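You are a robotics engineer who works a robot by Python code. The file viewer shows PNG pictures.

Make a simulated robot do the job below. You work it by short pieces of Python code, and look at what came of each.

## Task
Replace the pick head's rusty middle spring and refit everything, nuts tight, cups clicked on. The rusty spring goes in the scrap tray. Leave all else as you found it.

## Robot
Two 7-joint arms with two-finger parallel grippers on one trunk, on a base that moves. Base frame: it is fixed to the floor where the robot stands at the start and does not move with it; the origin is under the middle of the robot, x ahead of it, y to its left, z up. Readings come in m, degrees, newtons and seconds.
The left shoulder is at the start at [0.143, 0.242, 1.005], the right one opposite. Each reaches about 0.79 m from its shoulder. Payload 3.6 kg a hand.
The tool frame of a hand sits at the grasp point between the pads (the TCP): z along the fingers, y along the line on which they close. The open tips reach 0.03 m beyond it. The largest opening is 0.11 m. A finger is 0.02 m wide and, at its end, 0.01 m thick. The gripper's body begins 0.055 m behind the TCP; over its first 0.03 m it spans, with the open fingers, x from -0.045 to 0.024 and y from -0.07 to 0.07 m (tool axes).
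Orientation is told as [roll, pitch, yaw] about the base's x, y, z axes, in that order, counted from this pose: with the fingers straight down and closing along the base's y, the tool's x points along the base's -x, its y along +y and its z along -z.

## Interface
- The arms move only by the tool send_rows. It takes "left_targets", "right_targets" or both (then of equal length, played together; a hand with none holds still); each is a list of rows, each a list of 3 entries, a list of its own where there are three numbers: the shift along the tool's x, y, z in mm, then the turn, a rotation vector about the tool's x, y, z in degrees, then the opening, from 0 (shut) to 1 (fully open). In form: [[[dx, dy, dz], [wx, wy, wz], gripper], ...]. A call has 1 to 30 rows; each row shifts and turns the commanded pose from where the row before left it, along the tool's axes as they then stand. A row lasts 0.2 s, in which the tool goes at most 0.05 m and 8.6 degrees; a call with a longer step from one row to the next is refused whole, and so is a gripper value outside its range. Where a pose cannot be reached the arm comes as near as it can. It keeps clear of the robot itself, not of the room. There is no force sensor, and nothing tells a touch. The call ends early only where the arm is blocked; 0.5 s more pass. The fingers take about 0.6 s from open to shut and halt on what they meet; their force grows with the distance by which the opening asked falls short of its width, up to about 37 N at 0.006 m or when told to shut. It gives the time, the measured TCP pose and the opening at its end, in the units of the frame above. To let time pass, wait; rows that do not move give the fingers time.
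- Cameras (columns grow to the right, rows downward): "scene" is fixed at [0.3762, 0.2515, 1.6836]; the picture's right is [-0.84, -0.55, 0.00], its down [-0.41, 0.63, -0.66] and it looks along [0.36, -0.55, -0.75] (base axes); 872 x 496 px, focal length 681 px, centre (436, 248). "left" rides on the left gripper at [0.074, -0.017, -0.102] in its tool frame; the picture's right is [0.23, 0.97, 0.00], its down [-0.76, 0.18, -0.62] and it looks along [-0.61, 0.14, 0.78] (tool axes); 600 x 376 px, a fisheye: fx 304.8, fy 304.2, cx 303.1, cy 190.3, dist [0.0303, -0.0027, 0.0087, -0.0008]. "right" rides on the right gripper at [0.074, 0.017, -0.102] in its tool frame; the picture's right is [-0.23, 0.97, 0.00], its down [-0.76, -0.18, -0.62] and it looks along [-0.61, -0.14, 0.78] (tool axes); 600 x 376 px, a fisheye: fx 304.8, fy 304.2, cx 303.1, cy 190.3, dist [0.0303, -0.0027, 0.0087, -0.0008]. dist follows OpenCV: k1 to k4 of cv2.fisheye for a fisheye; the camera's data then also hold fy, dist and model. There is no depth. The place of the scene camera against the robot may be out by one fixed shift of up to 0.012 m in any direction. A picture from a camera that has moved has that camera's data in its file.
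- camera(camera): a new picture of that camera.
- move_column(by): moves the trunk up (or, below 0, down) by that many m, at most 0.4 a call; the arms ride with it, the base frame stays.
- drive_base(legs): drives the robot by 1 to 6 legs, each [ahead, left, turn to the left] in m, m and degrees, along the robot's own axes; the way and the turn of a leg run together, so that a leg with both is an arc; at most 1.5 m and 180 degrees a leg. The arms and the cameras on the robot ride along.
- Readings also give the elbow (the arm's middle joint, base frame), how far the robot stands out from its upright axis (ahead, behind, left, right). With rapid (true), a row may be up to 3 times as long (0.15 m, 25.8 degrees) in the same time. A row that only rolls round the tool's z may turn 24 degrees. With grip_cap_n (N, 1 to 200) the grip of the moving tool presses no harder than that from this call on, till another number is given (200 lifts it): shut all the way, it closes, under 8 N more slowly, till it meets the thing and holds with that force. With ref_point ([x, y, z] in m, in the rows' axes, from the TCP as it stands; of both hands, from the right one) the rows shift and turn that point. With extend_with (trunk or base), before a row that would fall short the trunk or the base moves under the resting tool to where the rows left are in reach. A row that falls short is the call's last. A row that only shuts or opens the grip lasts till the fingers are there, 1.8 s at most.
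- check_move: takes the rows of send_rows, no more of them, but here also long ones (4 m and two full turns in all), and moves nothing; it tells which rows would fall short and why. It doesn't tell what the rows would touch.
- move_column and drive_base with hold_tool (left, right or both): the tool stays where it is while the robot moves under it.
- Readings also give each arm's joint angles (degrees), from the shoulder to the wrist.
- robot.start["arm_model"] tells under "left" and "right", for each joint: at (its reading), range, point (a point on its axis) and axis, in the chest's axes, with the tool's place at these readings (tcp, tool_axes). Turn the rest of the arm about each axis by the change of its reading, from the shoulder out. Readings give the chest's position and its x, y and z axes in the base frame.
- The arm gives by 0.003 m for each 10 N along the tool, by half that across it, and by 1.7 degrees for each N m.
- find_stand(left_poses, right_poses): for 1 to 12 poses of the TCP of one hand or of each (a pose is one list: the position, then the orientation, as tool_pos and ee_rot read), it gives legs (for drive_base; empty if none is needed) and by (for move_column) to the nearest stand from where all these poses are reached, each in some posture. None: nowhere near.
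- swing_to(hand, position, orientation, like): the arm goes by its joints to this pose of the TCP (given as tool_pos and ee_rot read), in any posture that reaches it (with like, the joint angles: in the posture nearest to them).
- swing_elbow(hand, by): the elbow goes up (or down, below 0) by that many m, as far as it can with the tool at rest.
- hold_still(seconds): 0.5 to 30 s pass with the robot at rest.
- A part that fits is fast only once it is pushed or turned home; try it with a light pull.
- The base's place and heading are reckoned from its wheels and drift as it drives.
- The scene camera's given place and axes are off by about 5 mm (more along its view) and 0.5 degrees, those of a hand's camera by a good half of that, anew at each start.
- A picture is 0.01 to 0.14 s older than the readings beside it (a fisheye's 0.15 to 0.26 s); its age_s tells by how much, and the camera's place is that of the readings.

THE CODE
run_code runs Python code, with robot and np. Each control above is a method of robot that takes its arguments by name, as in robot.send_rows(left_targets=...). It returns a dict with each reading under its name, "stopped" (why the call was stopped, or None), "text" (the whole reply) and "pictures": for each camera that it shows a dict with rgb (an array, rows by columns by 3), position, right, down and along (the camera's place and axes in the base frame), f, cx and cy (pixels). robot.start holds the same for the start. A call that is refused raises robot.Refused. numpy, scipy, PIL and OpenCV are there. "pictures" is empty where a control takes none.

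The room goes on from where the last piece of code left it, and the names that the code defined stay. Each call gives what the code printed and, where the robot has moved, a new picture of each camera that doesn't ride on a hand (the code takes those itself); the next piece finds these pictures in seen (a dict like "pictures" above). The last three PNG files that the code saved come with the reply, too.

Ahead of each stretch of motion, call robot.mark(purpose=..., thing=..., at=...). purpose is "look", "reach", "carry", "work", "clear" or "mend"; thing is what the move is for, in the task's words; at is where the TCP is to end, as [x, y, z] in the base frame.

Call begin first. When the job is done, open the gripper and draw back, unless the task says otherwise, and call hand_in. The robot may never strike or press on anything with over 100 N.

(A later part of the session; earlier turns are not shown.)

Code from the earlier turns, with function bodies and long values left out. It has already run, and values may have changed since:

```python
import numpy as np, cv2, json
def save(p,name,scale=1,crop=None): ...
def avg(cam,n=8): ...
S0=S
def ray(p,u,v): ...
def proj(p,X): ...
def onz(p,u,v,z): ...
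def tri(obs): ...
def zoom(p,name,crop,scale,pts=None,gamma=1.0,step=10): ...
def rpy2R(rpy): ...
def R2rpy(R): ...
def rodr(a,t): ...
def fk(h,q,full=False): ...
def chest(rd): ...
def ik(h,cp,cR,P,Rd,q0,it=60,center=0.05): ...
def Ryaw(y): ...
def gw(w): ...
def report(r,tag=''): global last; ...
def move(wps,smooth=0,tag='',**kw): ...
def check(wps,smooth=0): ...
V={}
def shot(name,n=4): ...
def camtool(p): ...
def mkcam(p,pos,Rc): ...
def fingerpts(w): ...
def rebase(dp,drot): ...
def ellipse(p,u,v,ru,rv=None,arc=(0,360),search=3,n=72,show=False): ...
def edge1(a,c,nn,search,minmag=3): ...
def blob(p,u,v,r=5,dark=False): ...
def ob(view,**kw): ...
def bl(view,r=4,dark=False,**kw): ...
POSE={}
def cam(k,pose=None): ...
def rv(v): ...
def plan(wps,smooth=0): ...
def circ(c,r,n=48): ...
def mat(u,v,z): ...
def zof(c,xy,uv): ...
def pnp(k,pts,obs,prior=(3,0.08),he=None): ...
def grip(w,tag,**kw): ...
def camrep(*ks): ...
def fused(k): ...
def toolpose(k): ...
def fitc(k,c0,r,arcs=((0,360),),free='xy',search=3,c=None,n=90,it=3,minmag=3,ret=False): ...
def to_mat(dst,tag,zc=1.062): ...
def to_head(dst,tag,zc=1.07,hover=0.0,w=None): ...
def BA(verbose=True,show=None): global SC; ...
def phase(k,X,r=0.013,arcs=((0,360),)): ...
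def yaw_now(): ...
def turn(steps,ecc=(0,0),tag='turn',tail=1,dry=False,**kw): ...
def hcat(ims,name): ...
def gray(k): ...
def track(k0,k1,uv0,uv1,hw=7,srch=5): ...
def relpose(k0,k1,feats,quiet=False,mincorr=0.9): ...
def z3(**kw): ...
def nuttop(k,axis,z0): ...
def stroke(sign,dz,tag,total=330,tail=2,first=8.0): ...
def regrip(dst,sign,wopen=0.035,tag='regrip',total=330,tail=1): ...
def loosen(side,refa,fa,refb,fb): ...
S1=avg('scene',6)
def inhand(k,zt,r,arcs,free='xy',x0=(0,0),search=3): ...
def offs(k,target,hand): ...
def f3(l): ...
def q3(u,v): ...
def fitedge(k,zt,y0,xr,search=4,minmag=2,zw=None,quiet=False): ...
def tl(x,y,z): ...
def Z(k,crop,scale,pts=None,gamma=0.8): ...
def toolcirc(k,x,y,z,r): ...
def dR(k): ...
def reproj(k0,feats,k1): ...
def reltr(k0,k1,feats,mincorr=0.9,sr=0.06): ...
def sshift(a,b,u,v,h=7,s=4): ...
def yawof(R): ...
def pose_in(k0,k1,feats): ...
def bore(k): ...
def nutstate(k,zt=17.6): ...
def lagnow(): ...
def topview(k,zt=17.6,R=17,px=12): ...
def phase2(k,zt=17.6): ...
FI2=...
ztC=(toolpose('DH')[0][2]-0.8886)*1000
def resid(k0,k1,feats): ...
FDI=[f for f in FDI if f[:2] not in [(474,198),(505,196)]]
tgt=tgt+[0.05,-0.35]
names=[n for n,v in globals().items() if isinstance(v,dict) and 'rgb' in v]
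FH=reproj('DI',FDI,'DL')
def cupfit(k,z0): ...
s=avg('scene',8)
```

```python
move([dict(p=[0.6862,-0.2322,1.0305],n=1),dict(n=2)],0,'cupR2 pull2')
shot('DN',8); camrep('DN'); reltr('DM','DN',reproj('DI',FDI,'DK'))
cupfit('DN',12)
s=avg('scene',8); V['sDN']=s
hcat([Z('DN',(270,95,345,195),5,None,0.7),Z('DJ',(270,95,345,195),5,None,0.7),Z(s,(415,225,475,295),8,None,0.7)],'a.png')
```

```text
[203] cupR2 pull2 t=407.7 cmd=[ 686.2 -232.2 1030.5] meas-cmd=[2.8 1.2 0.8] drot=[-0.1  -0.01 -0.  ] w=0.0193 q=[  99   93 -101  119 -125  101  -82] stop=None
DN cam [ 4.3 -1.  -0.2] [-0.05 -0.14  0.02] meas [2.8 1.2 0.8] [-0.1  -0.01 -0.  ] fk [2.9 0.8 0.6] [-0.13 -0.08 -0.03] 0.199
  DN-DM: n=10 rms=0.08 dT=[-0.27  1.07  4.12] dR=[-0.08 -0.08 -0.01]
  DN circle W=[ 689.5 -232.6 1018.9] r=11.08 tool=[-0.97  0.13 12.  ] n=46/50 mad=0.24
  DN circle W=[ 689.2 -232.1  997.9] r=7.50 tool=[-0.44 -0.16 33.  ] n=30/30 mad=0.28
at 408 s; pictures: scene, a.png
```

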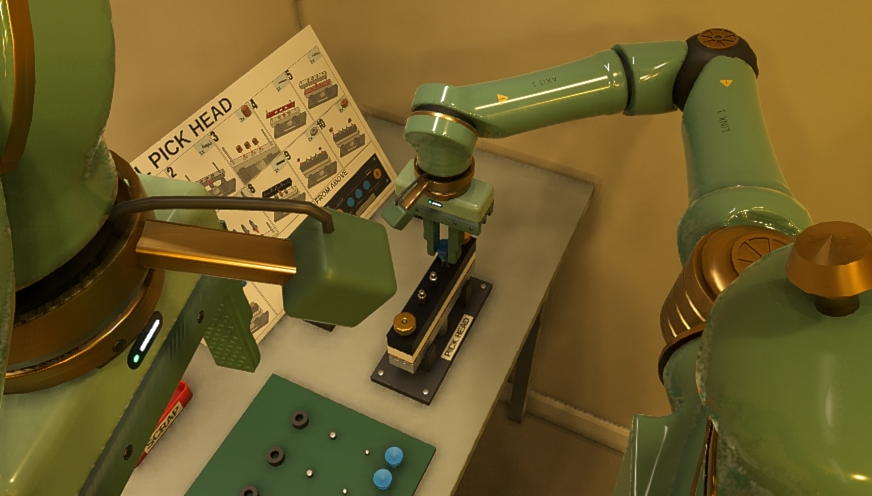

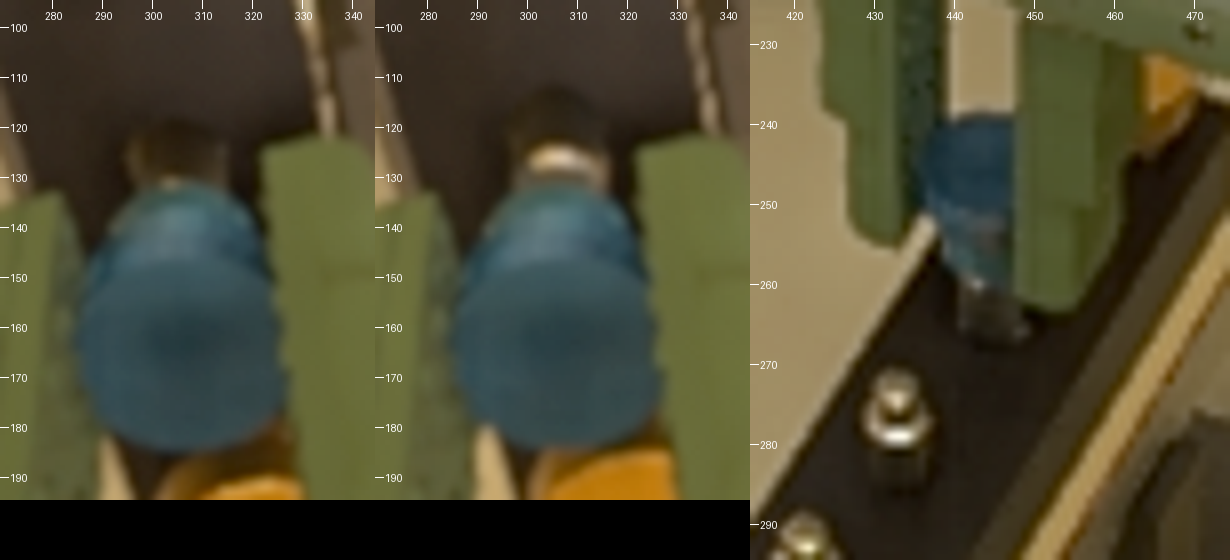

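```python
robot.mark(purpose='mend',thing='right cup',at=[0.688,-0.2325,1.024])
move([dict(p=[0.6858,-0.2328,1.0425],n=2),dict(n=2)],0,'cupR2 clear')
shot('DO',8); relpose('DI','DO',FDI); camrep('DO')
s=fitc('DO',[0.6875,-0.2322,0.9905],0.005,((-110,110),),'xy',search=3)
sm=fitc('DO',[0.6838,-0.198,0.9905],0.005,((-130,130),),'xy',search=3)
f=inhand('DO',ztC,0.011,((110,250),),'xy',(-1.5,0)); cupfit('DO',12)
d=offs('DO',s['X'],np.array([-1.5,-0.4,34.5])/1000)
hcat([Z('DO',(270,95,345,195),6,s['uv'],0.7),Z('DI',(270,95,345,195),6,None,0.7)],'a.png')
```

```text
[204] cupR2 clear t=408.5 cmd=[ 685.8 -232.8 1042.5] meas-cmd=[3.8 1.4 1.7] drot=[-0.1  -0.01 -0.  ] w=0.0193 q=[ 100   94 -100  119 -125  104  -84] stop=None
  DO vs DI: n=10/10 rms=0.07 T=[ 688.33 -231.89 1042.72] T-cmd=[2.53 0.91 0.22] sd=[0.11 0.1  0.21]
DO cam [ 2.9 -1.1 -0.3] [-0.01  0.01 -0.02] meas [3.8 1.4 1.7] [-0.1  -0.01 -0.  ] fk [3.7 0.2 0.7] [-0.11 -0.06 -0.08] 0.182
  DO circle W=[ 687.5 -232.1  990.5] r=5.00 tool=[ 0.   -0.86 52.22] n=55/55 mad=0.28
  DO circle W=[ 683.7 -198.1  990.5] r=5.00 tool=[34.16 -0.43 52.16] n=65/65 mad=0.12
  DO circle W=[ 688.2 -233.6 1029.3] r=11.00 tool=[-1.61 -0.35 13.44] n=32/35 mad=0.13
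  DO circle W=[ 688.3 -232.6 1030.7] r=10.82 tool=[-0.73 -0.12 12.  ] n=43/50 mad=0.25
  DO circle W=[ 688.2 -232.7 1009.7] r=7.50 tool=[-0.76 -0.24 33.  ] n=30/30 mad=0.18
  target - held part (mm) [ -0.63   1.41 -17.72]
at 409 s; pictures: scene, a.png
```

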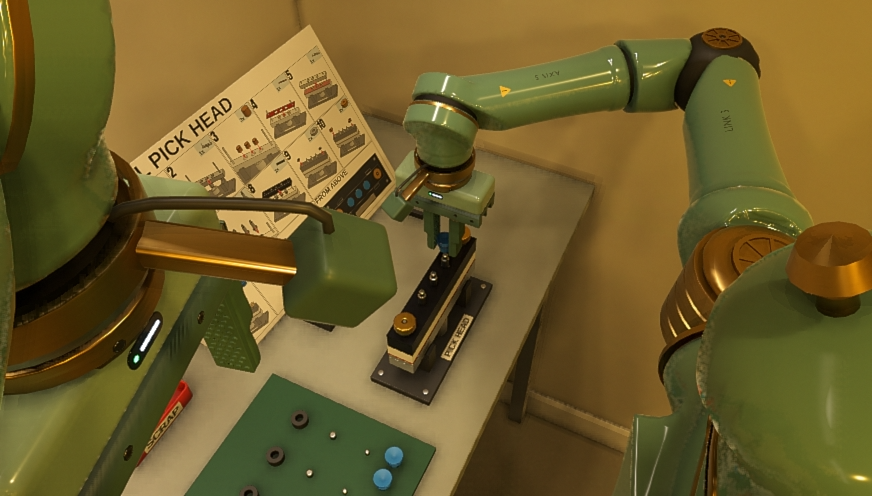

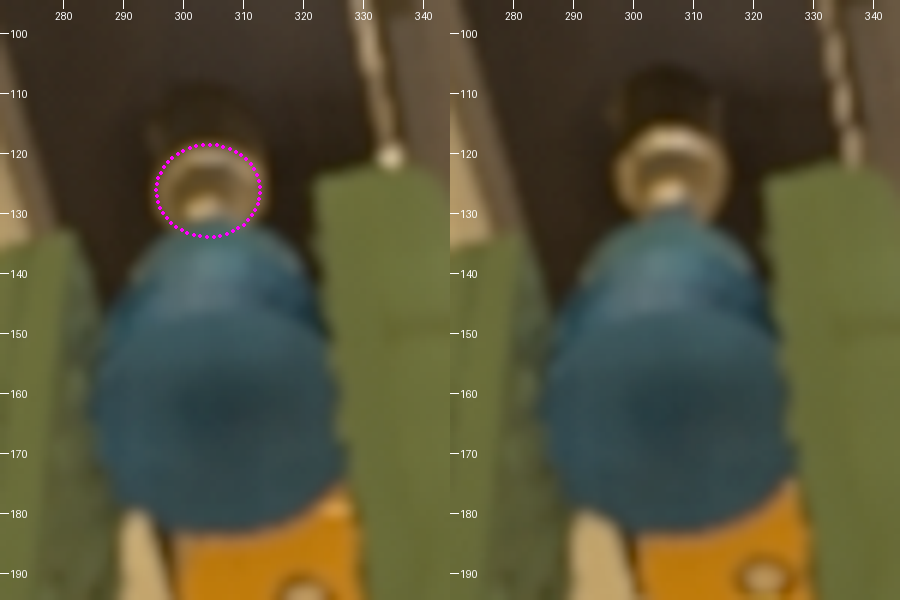

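```python
move([dict(p=[0.6856,-0.2325,1.0340],n=3),dict(n=2)],0,'cupR3 align')
shot('DP',8); relpose('DI','DP',FDI)
e=tgt-toolpose('DP')[0][:2]*1000; print('target - hand',e.round(2))
```

```text
[205] cupR3 align t=409.6 cmd=[ 685.6 -232.5 1034. ] meas-cmd=[ 2.  -0.1 -0.6] drot=[-0.1  -0.01 -0.  ] w=0.0193 q=[  99   94 -100  119 -125  102  -83] stop=None
  DP vs DI: n=10/10 rms=0.19 T=[ 686.54 -232.48 1034.21] T-cmd=[0.94 0.02 0.21] sd=[0.1  0.1  0.24]
target - hand [1.31 0.07]
at 410 s; pictures: scene
```

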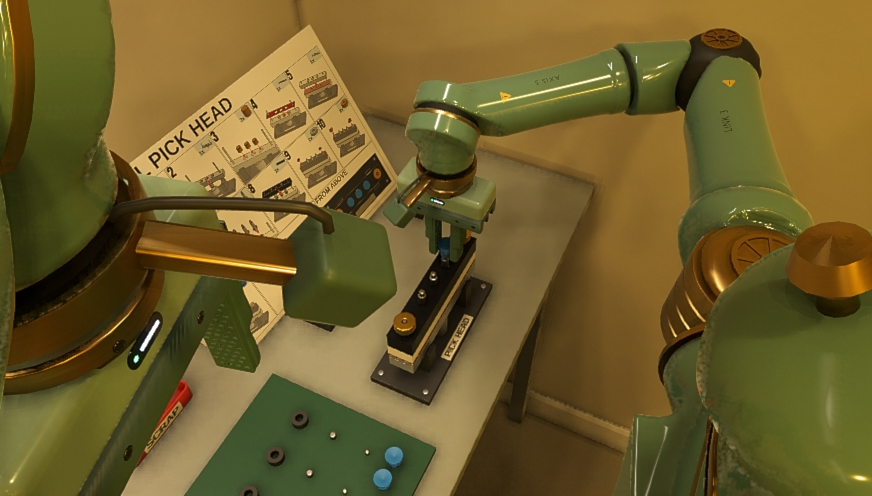

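```python
r=move([dict(p=[0.6865,-0.2324,1.0335],n=1),dict(p=[0.6865,-0.2324,1.0280],n=3),dict(n=1)],0,'cupR3 on')
shot('DQ',6); relpose('DI','DQ',FDI)
e=tgt-toolpose('DQ')[0][:2]*1000; print('target - hand',e.round(2))
if toolpose('DQ')[0][2]<1.0295:
    robot.mark(purpose='work',thing='right cup',at=[0.688,-0.2325,1.024])
    move([dict(p=[0.6865+e[0]/2000,-0.2326+e[1]/2000,1.0185],n=4),dict(n=2)],0,'cupR3 press')
    shot('DR',8); camrep('DR'); reltr('DL','DR',FH); cupfit('DR',12)
    s=avg('scene',8); V['sDR']=s
    hcat([Z('DR',(270,95,345,195),5,None,0.7),Z('DL',(270,95,345,195),5,None,0.7),Z(s,(415,225,475,295),8,None,0.7)],'a.png')
```

```text
[206] cupR3 on t=410.7 cmd=[ 686.5 -232.4 1028. ] meas-cmd=[ 0.8 -0.7 -0.1] drot=[-0.1  -0.01 -0.  ] w=0.0193 q=[  98   94 -101  119 -125  100  -82] stop=None
  DQ vs DI: n=10/10 rms=0.26 T=[ 687.76 -232.22 1029.61] T-cmd=[1.26 0.18 1.61] sd=[0.1  0.1  0.25]
target - hand [ 0.08 -0.19]
at 411 s; pictures: scene
```

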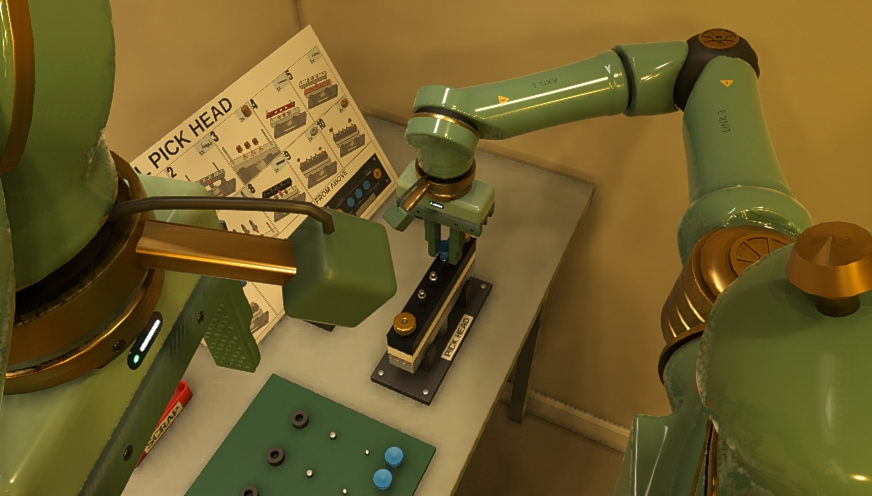

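```python
shot('DQ',6); relpose('DI','DQ',FDI); camrep('DQ'); reltr('DK','DQ',reproj('DI',FDI,'DK')); cupfit('DQ',12)
hcat([Z('DQ',(270,95,345,195),5,None,0.7),Z('DK',(270,95,345,195),5,None,0.7)],'a.png')
```

```text
DQ vs DI: n=10/10 rms=0.26 T=[ 687.77 -232.21 1029.63] T-cmd=[1.27 0.19 1.63] sd=[0.1  0.1  0.25]
DQ cam [ 3.2 -1.  -0.6] [-0.11  0.1   0.07] meas [ 0.8 -0.7 -0.1] [-0.1  -0.01 -0.  ] fk [ 2.  -0.2 -0.3] [-0.16 -0.03  0.06] 0.182
  DQ-DK: n=10 rms=0.04 dT=[-0.39  0.84  2.22] dR=[ 0.    0.01 -0.  ]
  DQ circle W=[ 688.  -233.2 1017.6] r=11.03 tool=[-0.96  0.08 12.  ] n=47/50 mad=0.16
  DQ circle W=[ 687.9 -232.2  996.6] r=7.50 tool=[-0.04  0.12 33.  ] n=30/30 mad=0.44
at 411 s; pictures: a.png
```

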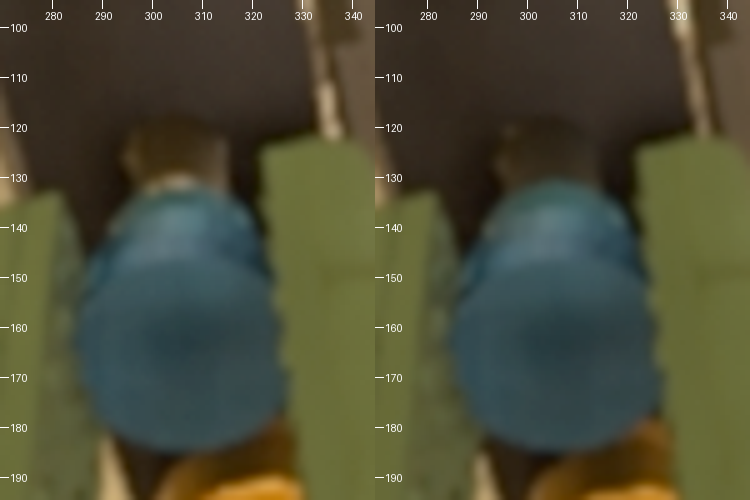

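```python
robot.mark(purpose='work',thing='right cup',at=[0.688,-0.2325,1.024])
move([dict(p=[0.6864,-0.2327,1.0185],n=4),dict(n=2)],0,'cupR3 press')
shot('DR',8); camrep('DR'); reltr('DL','DR',FH); cupfit('DR',12)
s=avg('scene',8); V['sDR']=s
hcat([Z('DR',(270,95,345,195),5,None,0.7),Z('DL',(270,95,345,195),5,None,0.7),Z(s,(415,225,475,295),8,None,0.7)],'a.png')
```

```text
[207] cupR3 press t=412.0 cmd=[ 686.4 -232.7 1018.5] meas-cmd=[2.2 0.4 5.1] drot=[-0.06 -0.31  0.1 ] w=0.0193 q=[  98   93 -101  118 -125   99  -82] stop=None
DR cam [ 3.2 -0.4  6.4] [-0.27 -0.35  0.  ] meas [2.2 0.4 5.1] [-0.06 -0.31  0.1 ] fk [0.9 0.1 7.7] [-0.17 -0.43  0.06] 0.181
  DR-DL: n=10 rms=0.05 dT=[ 0.17 -0.7  -0.06] dR=[0.16 0.12 0.04]
  DR circle W=[ 688.9 -233.2 1012.4] r=11.03 tool=[-1.    0.09 12.  ] n=46/50 mad=0.18
  DR circle W=[ 688.6 -233.   991.4] r=7.50 tool=[-0.67 -0.24 33.  ] n=27/30 mad=0.07
at 412 s; pictures: scene, a.png
```

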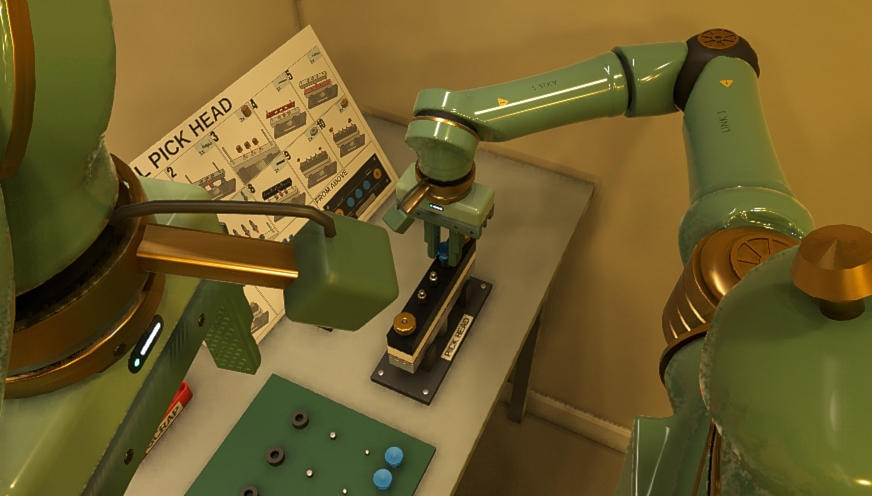

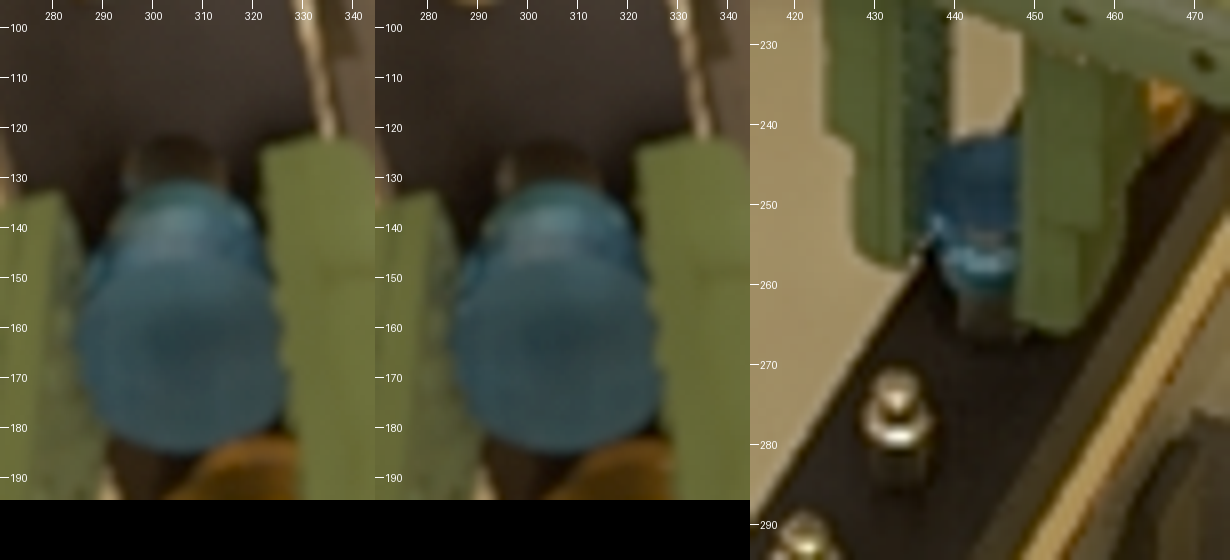

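```python
move([dict(p=[0.6864,-0.2327,1.0283],n=3),dict(n=2)],0,'cupR3 pull')
shot('DS',8); camrep('DS'); reltr('DR','DS',FH); reltr('DM','DS',reproj('DI',FDI,'DK'))
s=avg('scene',8); V['sDS']=s
hcat([Z('DS',(280,105,335,160),7,None,0.6),Z('DK',(280,105,335,160),7,None,0.6),Z(s,(425,235,465,275),9,None,0.6)],'a.png')
```

```text
[208] cupR3 pull t=413.1 cmd=[ 686.4 -232.7 1028.3] meas-cmd=[ 3.1  0.7 -1.2] drot=[ 0. -0. -0.] w=0.0193 q=[  98   94 -101  118 -125  100  -82] stop=None
DS cam [ 3.9 -1.  -2.2] [0.1  0.05 0.09] meas [ 3.1  0.7 -1.2] [ 0. -0. -0.] fk [ 1.   1.8 -1.7] [ 0.05  0.03 -0.02] 0.181
  DS-DR: n=10 rms=0.11 dT=[ 0.46 -0.28  2.03] dR=[ 0.1   0.41 -0.01]
  DS-DM: n=10 rms=0.05 dT=[ 0.33 -0.52 -0.37] dR=[0.05 0.09 0.05]
at 413 s; pictures: scene, a.png
```

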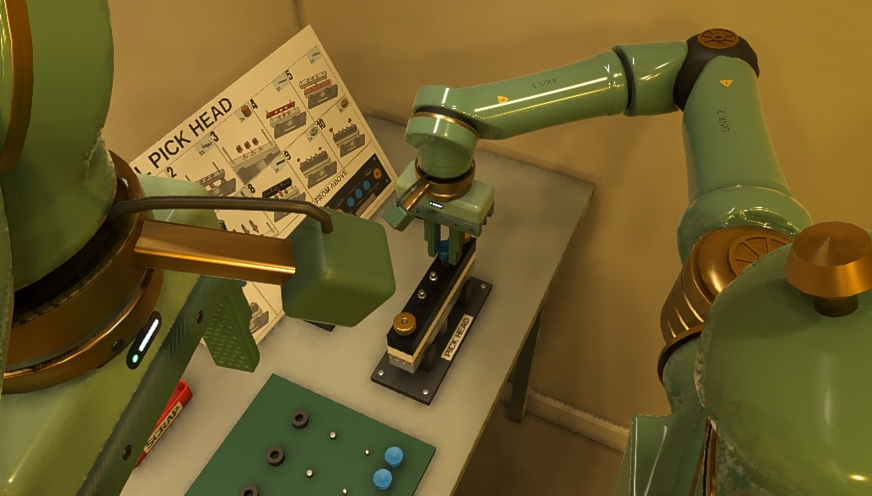

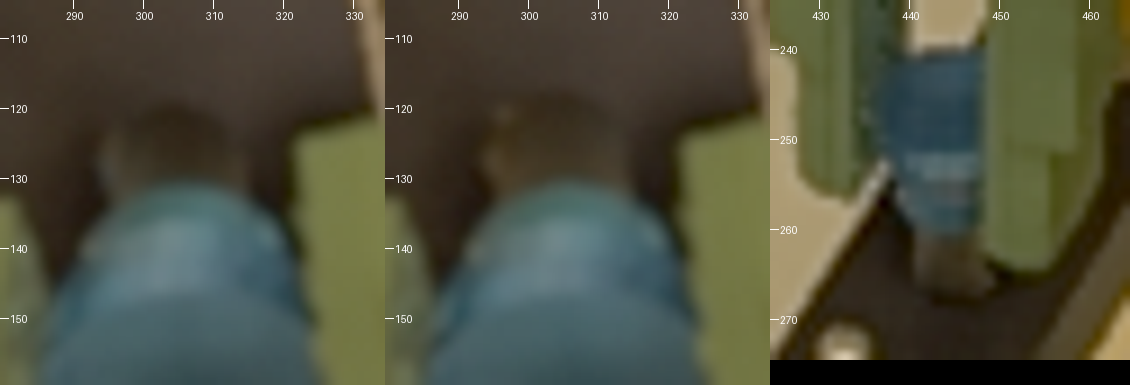

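```python
robot.mark(purpose='clear',thing='right cup',at=[0.688,-0.2325,1.06])
move([dict(p=[0.6862,-0.2327,1.0250],n=1),dict(w=0.036,n=1),dict(n=1)],0,'cupR3 release')
shot('DT',8); camrep('DT')
d=reltr('H','DT',reproj('DI',FDI,'H'))
T0=fused('H')[0]; POSE['DT']=(T0+d,fused('DT')[1]); POSE['H']=fused('H')
a=fitc('H',[0.689,-0.234,1.0105],0.011,((0,360),),'xyr',search=4)
b=fitc('DT',[0.688,-0.2335,1.0105],0.011,((0,360),),'xyr',search=4)
s=avg('scene',8); V['sDT']=s
hcat([Z('DT',(270,105,345,195),5,b['uv'],0.7),Z('H',(270,105,345,195),5,a['uv'],0.7)],'a.png')
hcat([Z(s_,(415,225,475,295),7,None,0.7) for s_ in [s,S0,S1]],'b.png')
```

```text
[209] cupR3 release t=414.0 cmd=[ 686.2 -232.7 1025. ] meas-cmd=[1.4 0.9 0. ] drot=[ 0.1   0.01 -0.  ] w=0.0363 q=[  98   94 -101  118 -125   99  -82] stop=None
DT cam [ 4.  -1.8 -0.7] [ 0.04 -0.08  0.01] meas [1.4 0.9 0. ] [ 0.1   0.01 -0.  ] fk [ 0.9  1.9 -0.6] [ 0.07  0.04 -0.04] 0.181
  DT-H: n=10 rms=0.36 dT=[-0.44  1.65  2.18] dR=[0.07 0.32 0.26]
  H circle W=[ 688.8 -233.  1010.5] r=11.04 tool=[ 2.05 -0.51 10.17] n=80/90 mad=0.20
  DT circle W=[ 689.3 -234.3 1010.5] r=11.02 tool=[-1.03  0.06 12.35] n=78/90 mad=0.23
at 414 s; pictures: scene, a.png, b.png
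```

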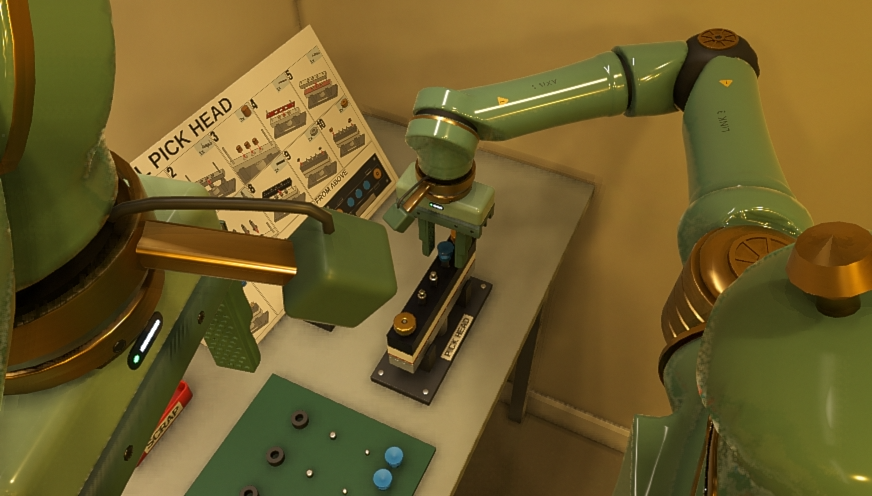

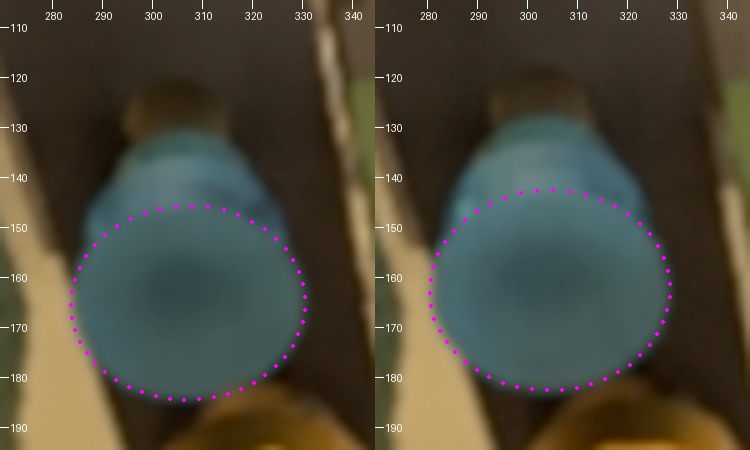

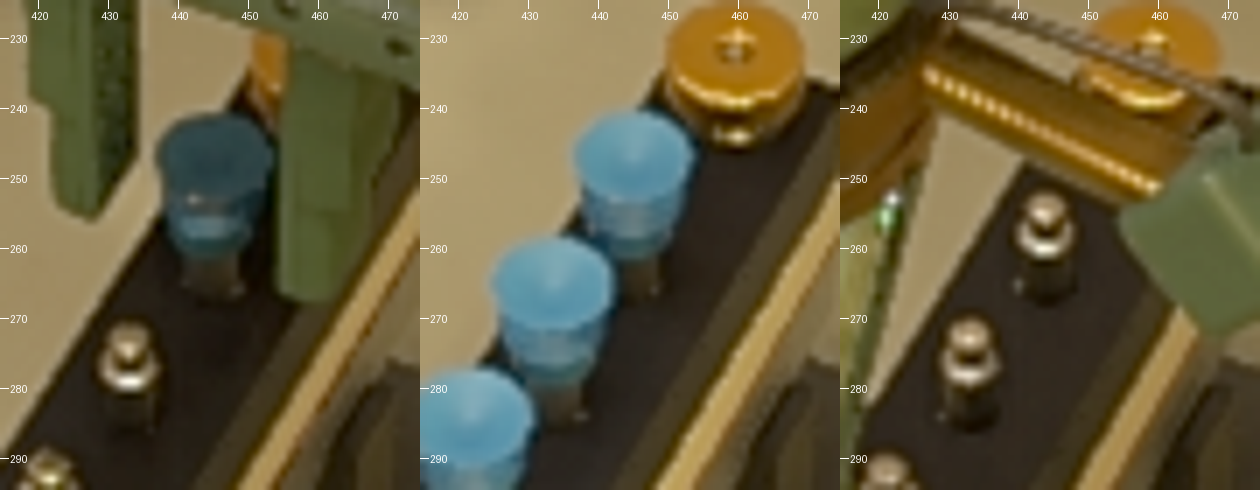

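```python
robot.mark(purpose='reach',thing='middle cup',at=[0.6179,-0.0048,0.9008])
p=np.array([0.6157,-0.0052,0.9022])
wps=[dict(d=[0,0,0.028],n=1),dict(p=[0.680,-0.205,1.063],n=1),dict(p=[0.642,-0.065,1.04],v=44),dict(p=p+[0.002,-0.004,0.075],n=2),dict(p=p+[0,0,0.04],n=1),dict(p=p+[0,0,0.021],n=1),dict(n=2)]
move(wps,1,'cupM2 hover')
shot('DU',8); camrep('DU')
FDU=[f for f in reproj('I2',FI2,'DU') if np.hypot(f[0]-305,f[1]-140)>35 and f[1]<225]
print(np.round(FDU,2))
f=fitc('DU',[0.6179,-0.0048,0.8886],0.011,((60,300),),'xy',search=5)
Z('DU',(200,0,600,260),3,np.r_[f['uv'],np.array(FDU)[:,:2]],0.7).save('b.png')
```

```text
[210] cupM2 hover t=416.7 cmd=[615.7  -5.2 923.2] meas-cmd=[ 2.4  0.3 -1.4] drot=[-0.09 -0.11  0.  ] w=0.0363 q=[  83   54 -107  125 -138   87  -26] stop=None
DU cam [ 3.8 -0.4 -1.7] [ 0.04 -0.09  0.1 ] meas [ 2.4  0.3 -1.4] [-0.09 -0.11  0.  ] fk [ 1.5 -0.2 -0.9] [ 0.   -0.09  0.09] 0.181
[[366.47 108.72   0.87]
 [451.56  97.81   0.88]
 [523.45  91.05   0.88]
 [287.86  90.02   0.89]
 [225.18  80.29   0.87]
 [458.94 152.86   0.87]
 [436.42 207.63   0.87]
 [554.1  214.25   0.89]]
  DU circle W=[618.4  -5.4 888.6] r=11.00 tool=[-0.69 -0.01 33.17] n=60/60 mad=0.11
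at 417 s; pictures: scene, b.png
```

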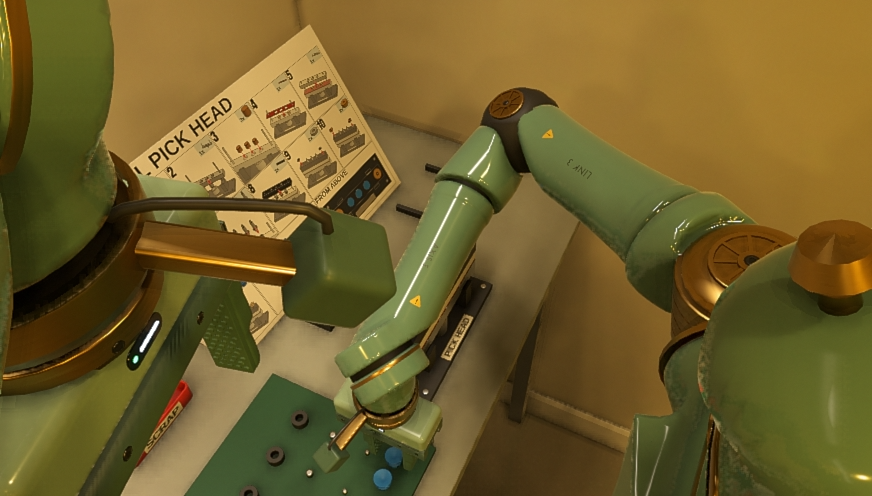

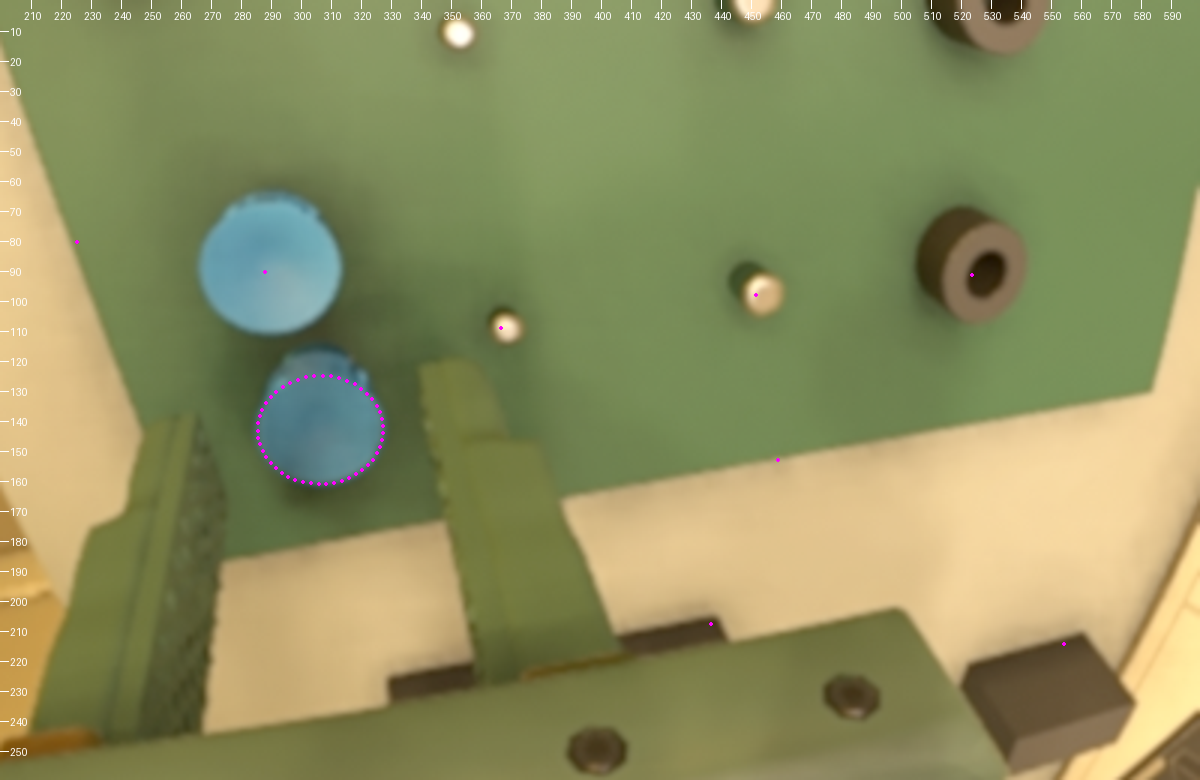

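```python
FDU=[(368,109,.873),(453,97,.8755),(526,90,.8785),(289,88,.8886),(225,80,.866),(583,130,.866),(459,153,.866),(438,207,.871),(560,212,.892),(522,222,.892)]
move([dict(p=[0.6159,-0.0058,0.9024],n=3),dict(n=1)],0,'cupM2 pre')
grip(0.010,'cupM2 grip')
shot('DV',6); relpose('DU','DV',FDU); camrep('DV')
ztC=(toolpose('DV')[0][2]-0.8886)*1000; print(ztC)
f=inhand('DV',ztC,0.011,((110,250),),'xy',(0,0))
robot.mark(purpose='carry',thing='middle cup',at=[0.684,-0.199,1.023])
q=np.array([0.6825,-0.1992])
wps=[dict(d=[0,0,0.02],n=1),dict(d=[0,0,0.04],n=1),dict(p=[0.634,-0.045,1.035],v=42),dict(p=[0.668,-0.14,1.064],v=42),dict(p=np.r_[q,1.058],v=30),dict(p=np.r_[q,1.043],n=2),dict(n=3)]
move(wps,1,'cupM2 over')
shot('DW',8); camrep('DW')
f=inhand('DW',ztC,0.011,((110,250),),'xy',(0,0)); cupfit('DW',12)
s=fitc('DW',[0.6838,-0.198,0.9905],0.005,((-110,110),),'xy',search=4)
hcat([Z('DW',(270,85,345,195),6,np.r_[f['uv'],s['uv']],0.7),Z('DO',(270,85,345,195),6,None,0.7)],'a.png')
Z('DW',(0,0,600,376),2,None,0.7).save('b.png')
```

```text
[211] cupM2 pre t=417.7 cmd=[615.9  -5.8 902.4] meas-cmd=[ 1.2 -1.9 -0.6] drot=[-0.09 -0.11  0.2 ] w=0.0363 q=[  80   54 -108  123 -139   84  -26] stop=None
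[212] cupM2 grip t=418.2 cmd=[615.9  -5.8 902.4] meas-cmd=[ 1.7 -2.1 -1.1] drot=[-0.09 -0.11  0.2 ] w=0.0191 q=[  80   54 -108  123 -139   84  -26] stop=None
   shift in tool axes mm [-0.26  0.47  0.5 ] cam [-0.16  0.48  0.5 ]
  DV vs DU: n=8/10 rms=0.69 T=[618.8  -7.4 901.5] T-cmd=[ 2.9 -1.6 -0.9] sd=[0.09 0.19 0.2 ]
DV cam [ 3.6 -2.7 -2.8] [ 0.15 -0.1   0.02] meas [ 1.7 -2.1 -1.1] [-0.09 -0.11  0.2 ] fk [ 1.9 -3.1 -1. ] [-0.07 -0.07  0.04] 0.181
12.897165303186075
  DV circle W=[618.5  -6.4 888.6] r=11.00 tool=[ 1.42 -0.15 12.85] n=31/35 mad=0.12
[213] cupM2 over t=421.7 cmd=[ 682.5 -199.2 1043. ] meas-cmd=[ 3.7  0.1 -0.8] drot=[-0.1  -0.01  0.2 ] w=0.019 q=[ 104   90 -103  122 -125  104  -77] stop=None
DW cam [ 4.7 -0.8 -0.1] [-0.03 -0.04  0.1 ] meas [ 3.7  0.1 -0.8] [-0.1  -0.01  0.2 ] fk [ 2.6  0.4 -0.3] [-0.05 -0.09  0.03] 0.18
  DW circle W=[ 686.8 -198.7 1029.8] r=11.00 tool=[ 0.28  0.65 12.9 ] n=23/35 mad=0.77
  DW circle W=[ 688.7 -198.6 1030.7] r=10.40 tool=[ 0.16  2.59 12.  ] n=34/50 mad=0.36
  DW circle W=[ 685.7 -196.5 1009.7] r=7.50 tool=[ 2.65 -0.14 33.  ] n=30/30 mad=0.24
  DW circle W=[ 684.7 -198.   990.5] r=5.00 tool=[ 1.31 -1.39 52.16] n=55/55 mad=0.22
at 422 s; pictures: scene, a.png, b.png
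```

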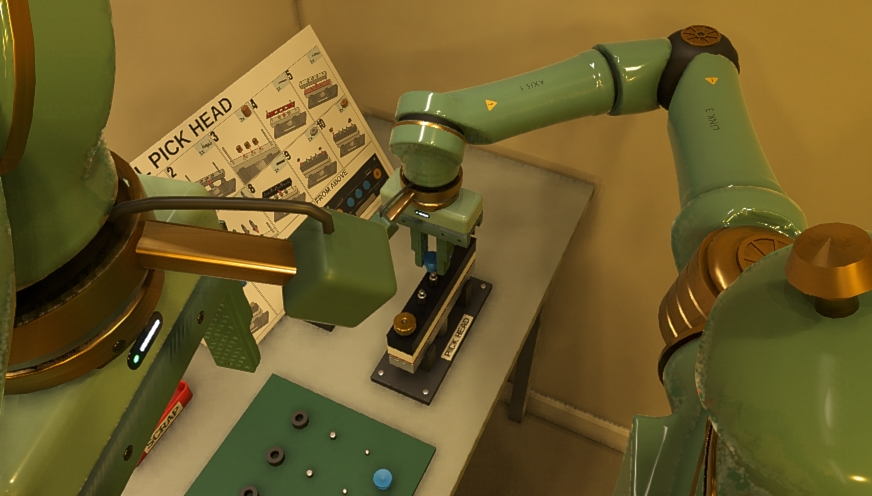

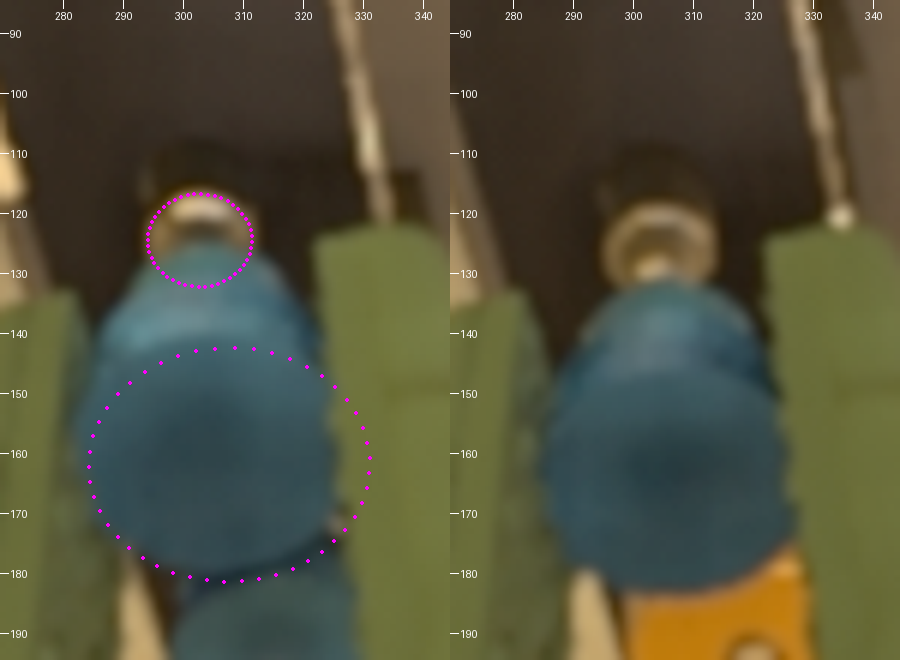

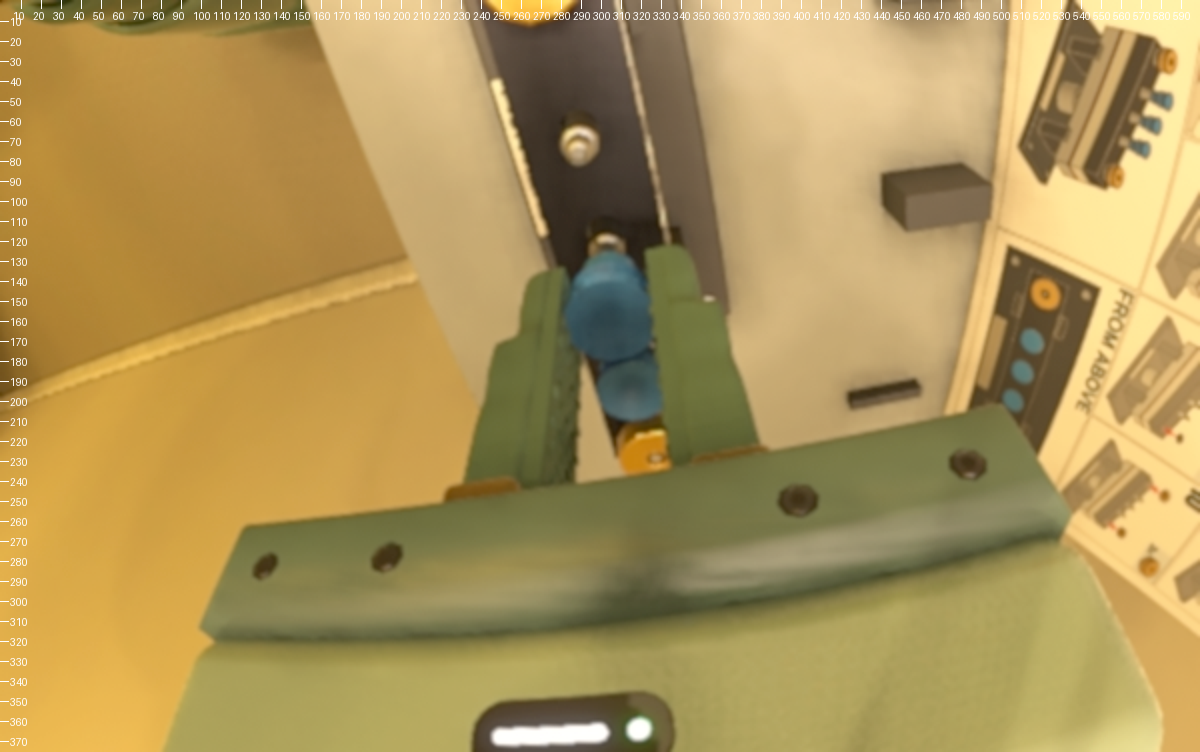

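```python
FDW=[(289,72,0.9974),(442,88,.892),(453,113,.866),(481,82,.892),(425,199,.873),(457,193,.873),(522,146,.90),(504,124,.89),(548,143,.915),(347,50,.871),(247,41,.872),(521,89,.885),(185,70,.8645)]
tgt=np.array([685.6,-201.4]); print(toolpose('DW')[0]*1000)
move([dict(p=[0.6824,-0.2010,1.0335],n=3),dict(n=2)],0,'cupM2 align')
shot('DX',8); relpose('DW','DX',FDW)
e=tgt-toolpose('DX')[0][:2]*1000; print('target - hand',e.round(2))
fitc('DW',[0.6805,-0.165,0.9905],0.005,((-130,130),),'xy',search=4); fitc('DX',[0.6805,-0.165,0.9905],0.005,((-130,130),),'xy',search=4)
hcat([Z('DX',(270,95,345,195),6,None,0.7),Z('DP',(270,95,345,195),6,None,0.7)],'a.png')
```

```text
[ 686.1885 -199.046  1042.6641]
[214] cupM2 align t=422.9 cmd=[ 682.4 -201.  1033.5] meas-cmd=[ 2.5  0.5 -0.9] drot=[-0.1  -0.01 -0.  ] w=0.019 q=[ 102   90 -104  121 -125  102  -77] stop=None
  DX vs DW: n=13/13 rms=0.16 T=[ 685.04 -201.52 1034.26] T-cmd=[ 2.64 -0.52  0.76] sd=[0.11 0.1  0.22]
target - hand [0.56 0.12]
  DW circle W=[ 680.9 -165.7  990.5] r=5.00 tool=[33.76 -1.06 52.13] n=65/65 mad=0.10
  DX circle W=[ 681.  -165.9  990.5] r=5.00 tool=[35.89  0.47 43.71] n=65/65 mad=0.12
at 423 s; pictures: scene, a.png
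```

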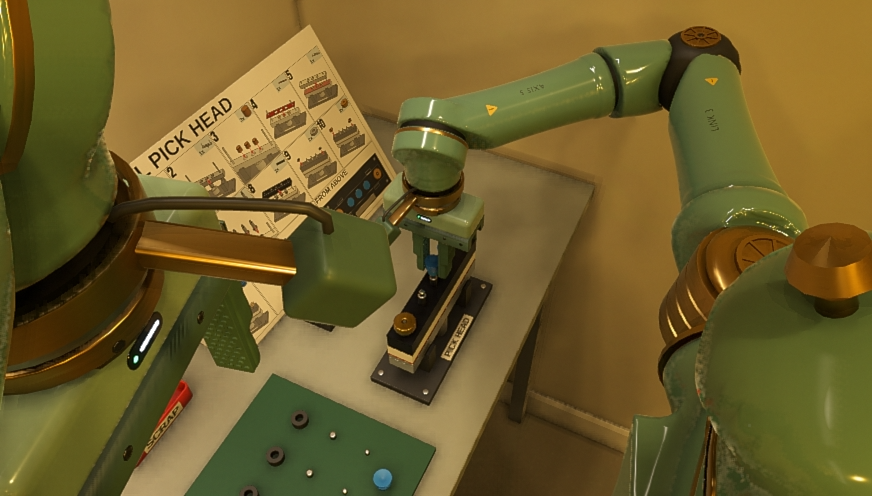

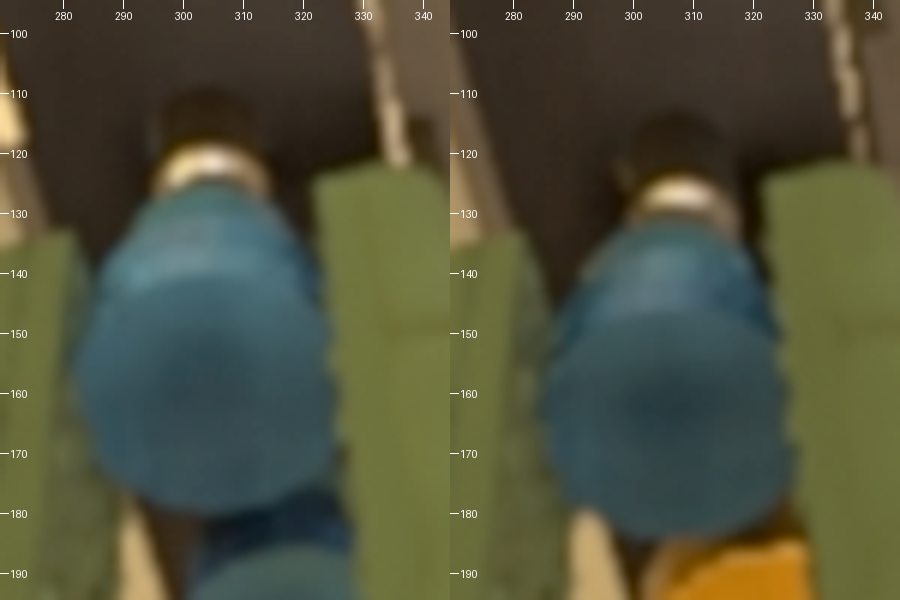

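```python
r=move([dict(p=[0.6827,-0.2011,1.0275],n=3),dict(n=2)],0,'cupM2 on')
shot('DY',6); relpose('DW','DY',FDW); camrep('DY')
e=tgt-toolpose('DY')[0][:2]*1000; print('target - hand',e.round(2))
if fused('DY')[0][2]<1.0288 and toolpose('DY')[0][2]<1.0295:
    robot.mark(purpose='work',thing='middle cup',at=[0.685,-0.201,1.0235])
    move([dict(p=[0.6827+e[0]/2000,-0.2014+e[1]/2000,1.0178],n=4),dict(n=2)],0,'cupM2 press')
    shot('DZ',8); camrep('DZ'); relpose('DW','DZ',FDW)
    s=avg('scene',8); V['sDZ']=s
    hcat([Z('DY',(270,95,345,195),5,None,0.7),Z('DZ',(270,95,345,195),5,None,0.7),Z(s,(405,240,465,310),8,None,0.7)],'a.png')
```

```text
[215] cupM2 on t=424.0 cmd=[ 682.7 -201.1 1027.5] meas-cmd=[ 2.9 -1.4  1.8] drot=[-0.09 -0.11  0.  ] w=0.019 q=[ 102   90 -104  121 -125  100  -76] stop=None
  DY vs DW: n=13/13 rms=0.29 T=[ 685.32 -201.51 1028.3 ] T-cmd=[ 2.62 -0.41  0.8 ] sd=[0.13 0.1  0.23]
DY cam [ 4.3 -0.7 -0.3] [-0.03 -0.03  0.13] meas [ 2.9 -1.4  1.8] [-0.09 -0.11  0.  ] fk [ 1.5 -0.1  0.5] [-0.03 -0.13  0.04] 0.18
target - hand [0.28 0.11]
[216] cupM2 press t=425.3 cmd=[ 682.8 -201.3 1017.8] meas-cmd=[2.4 0.1 4.8] drot=[ 0.14 -0.29  0.1 ] w=0.019 q=[ 101   90 -105  121 -125   99  -76] stop=None
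DZ cam [ 3.3 -0.6  6.3] [ 0.23 -0.32  0.01] meas [2.4 0.1 4.8] [ 0.14 -0.29  0.1 ] fk [1.7 0.2 6.3] [ 0.12 -0.32  0.17] 0.179
  DZ vs DW: n=12/13 rms=0.37 T=[ 686.99 -201.18 1024.01] T-cmd=[4.15 0.16 6.21] sd=[0.61 0.35 0.34]
at 425 s; pictures: scene, a.png
```

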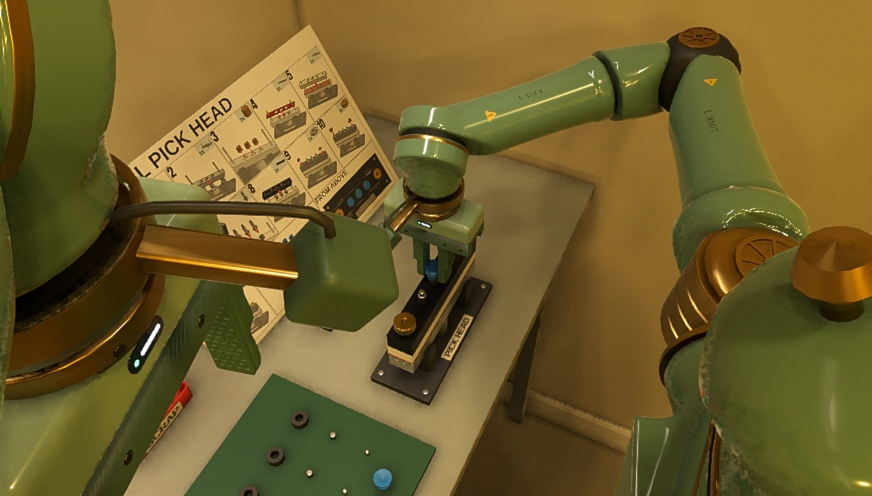

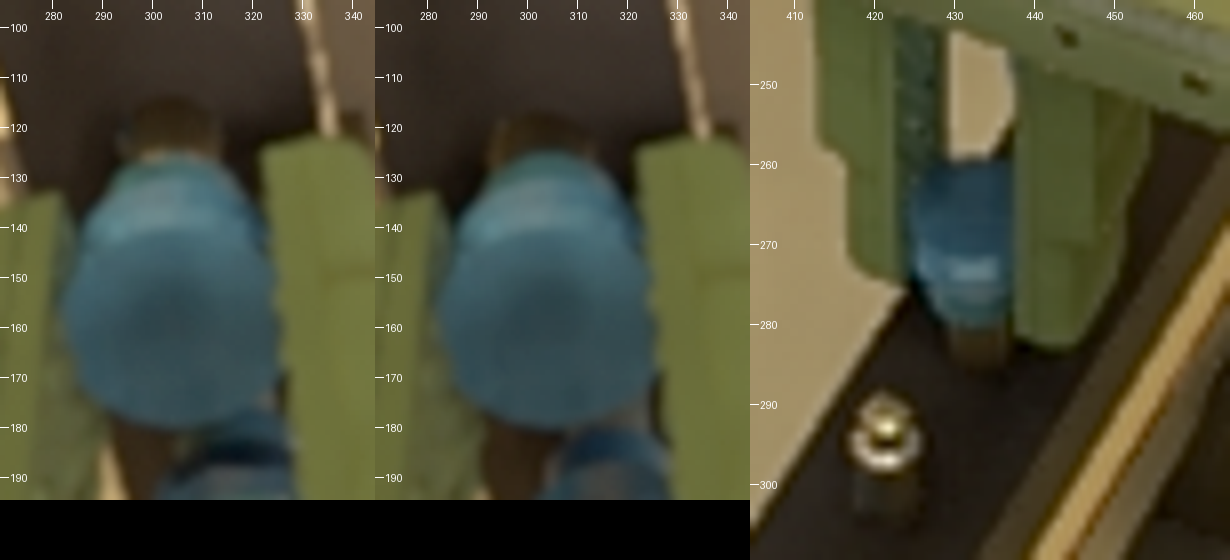

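```python
move([dict(p=[0.6828,-0.2012,1.0271],n=3),dict(n=2)],0,'cupM2 pull')
shot('EA',8); camrep('EA'); FZ=reproj('DW',FDW,'DY'); reltr('DY','EA',FZ); reltr('DY','DZ',FZ)
s=avg('scene',8); V['sEA']=s
hcat([Z('EA',(280,100,335,155),7,None,0.6),Z('DY',(280,100,335,155),7,None,0.6),Z(s,(413,252,453,292),9,None,0.6)],'a.png')
```

```text
[217] cupM2 pull t=426.4 cmd=[ 682.8 -201.2 1027.1] meas-cmd=[ 2.  -1.9 -1.2] drot=[ 0.11 -0.09 -0.  ] w=0.019 q=[ 101   90 -104  121 -125  100  -76] stop=None
EA cam [ 3.7 -3.3 -2.1] [ 0.18 -0.02  0.11] meas [ 2.  -1.9 -1.2] [ 0.11 -0.09 -0.  ] fk [ 1.4 -2.  -0.6] [ 0.15 -0.06  0.13] 0.179
  EA-DY: n=13 rms=0.09 dT=[-0.04 -1.6  -2.24] dR=[ 0.19  0.02 -0.  ]
  DZ-DY: n=13 rms=0.11 dT=[ 0.36 -0.39 -4.63] dR=[ 0.2  -0.24 -0.02]
at 426 s; pictures: scene, a.png
```

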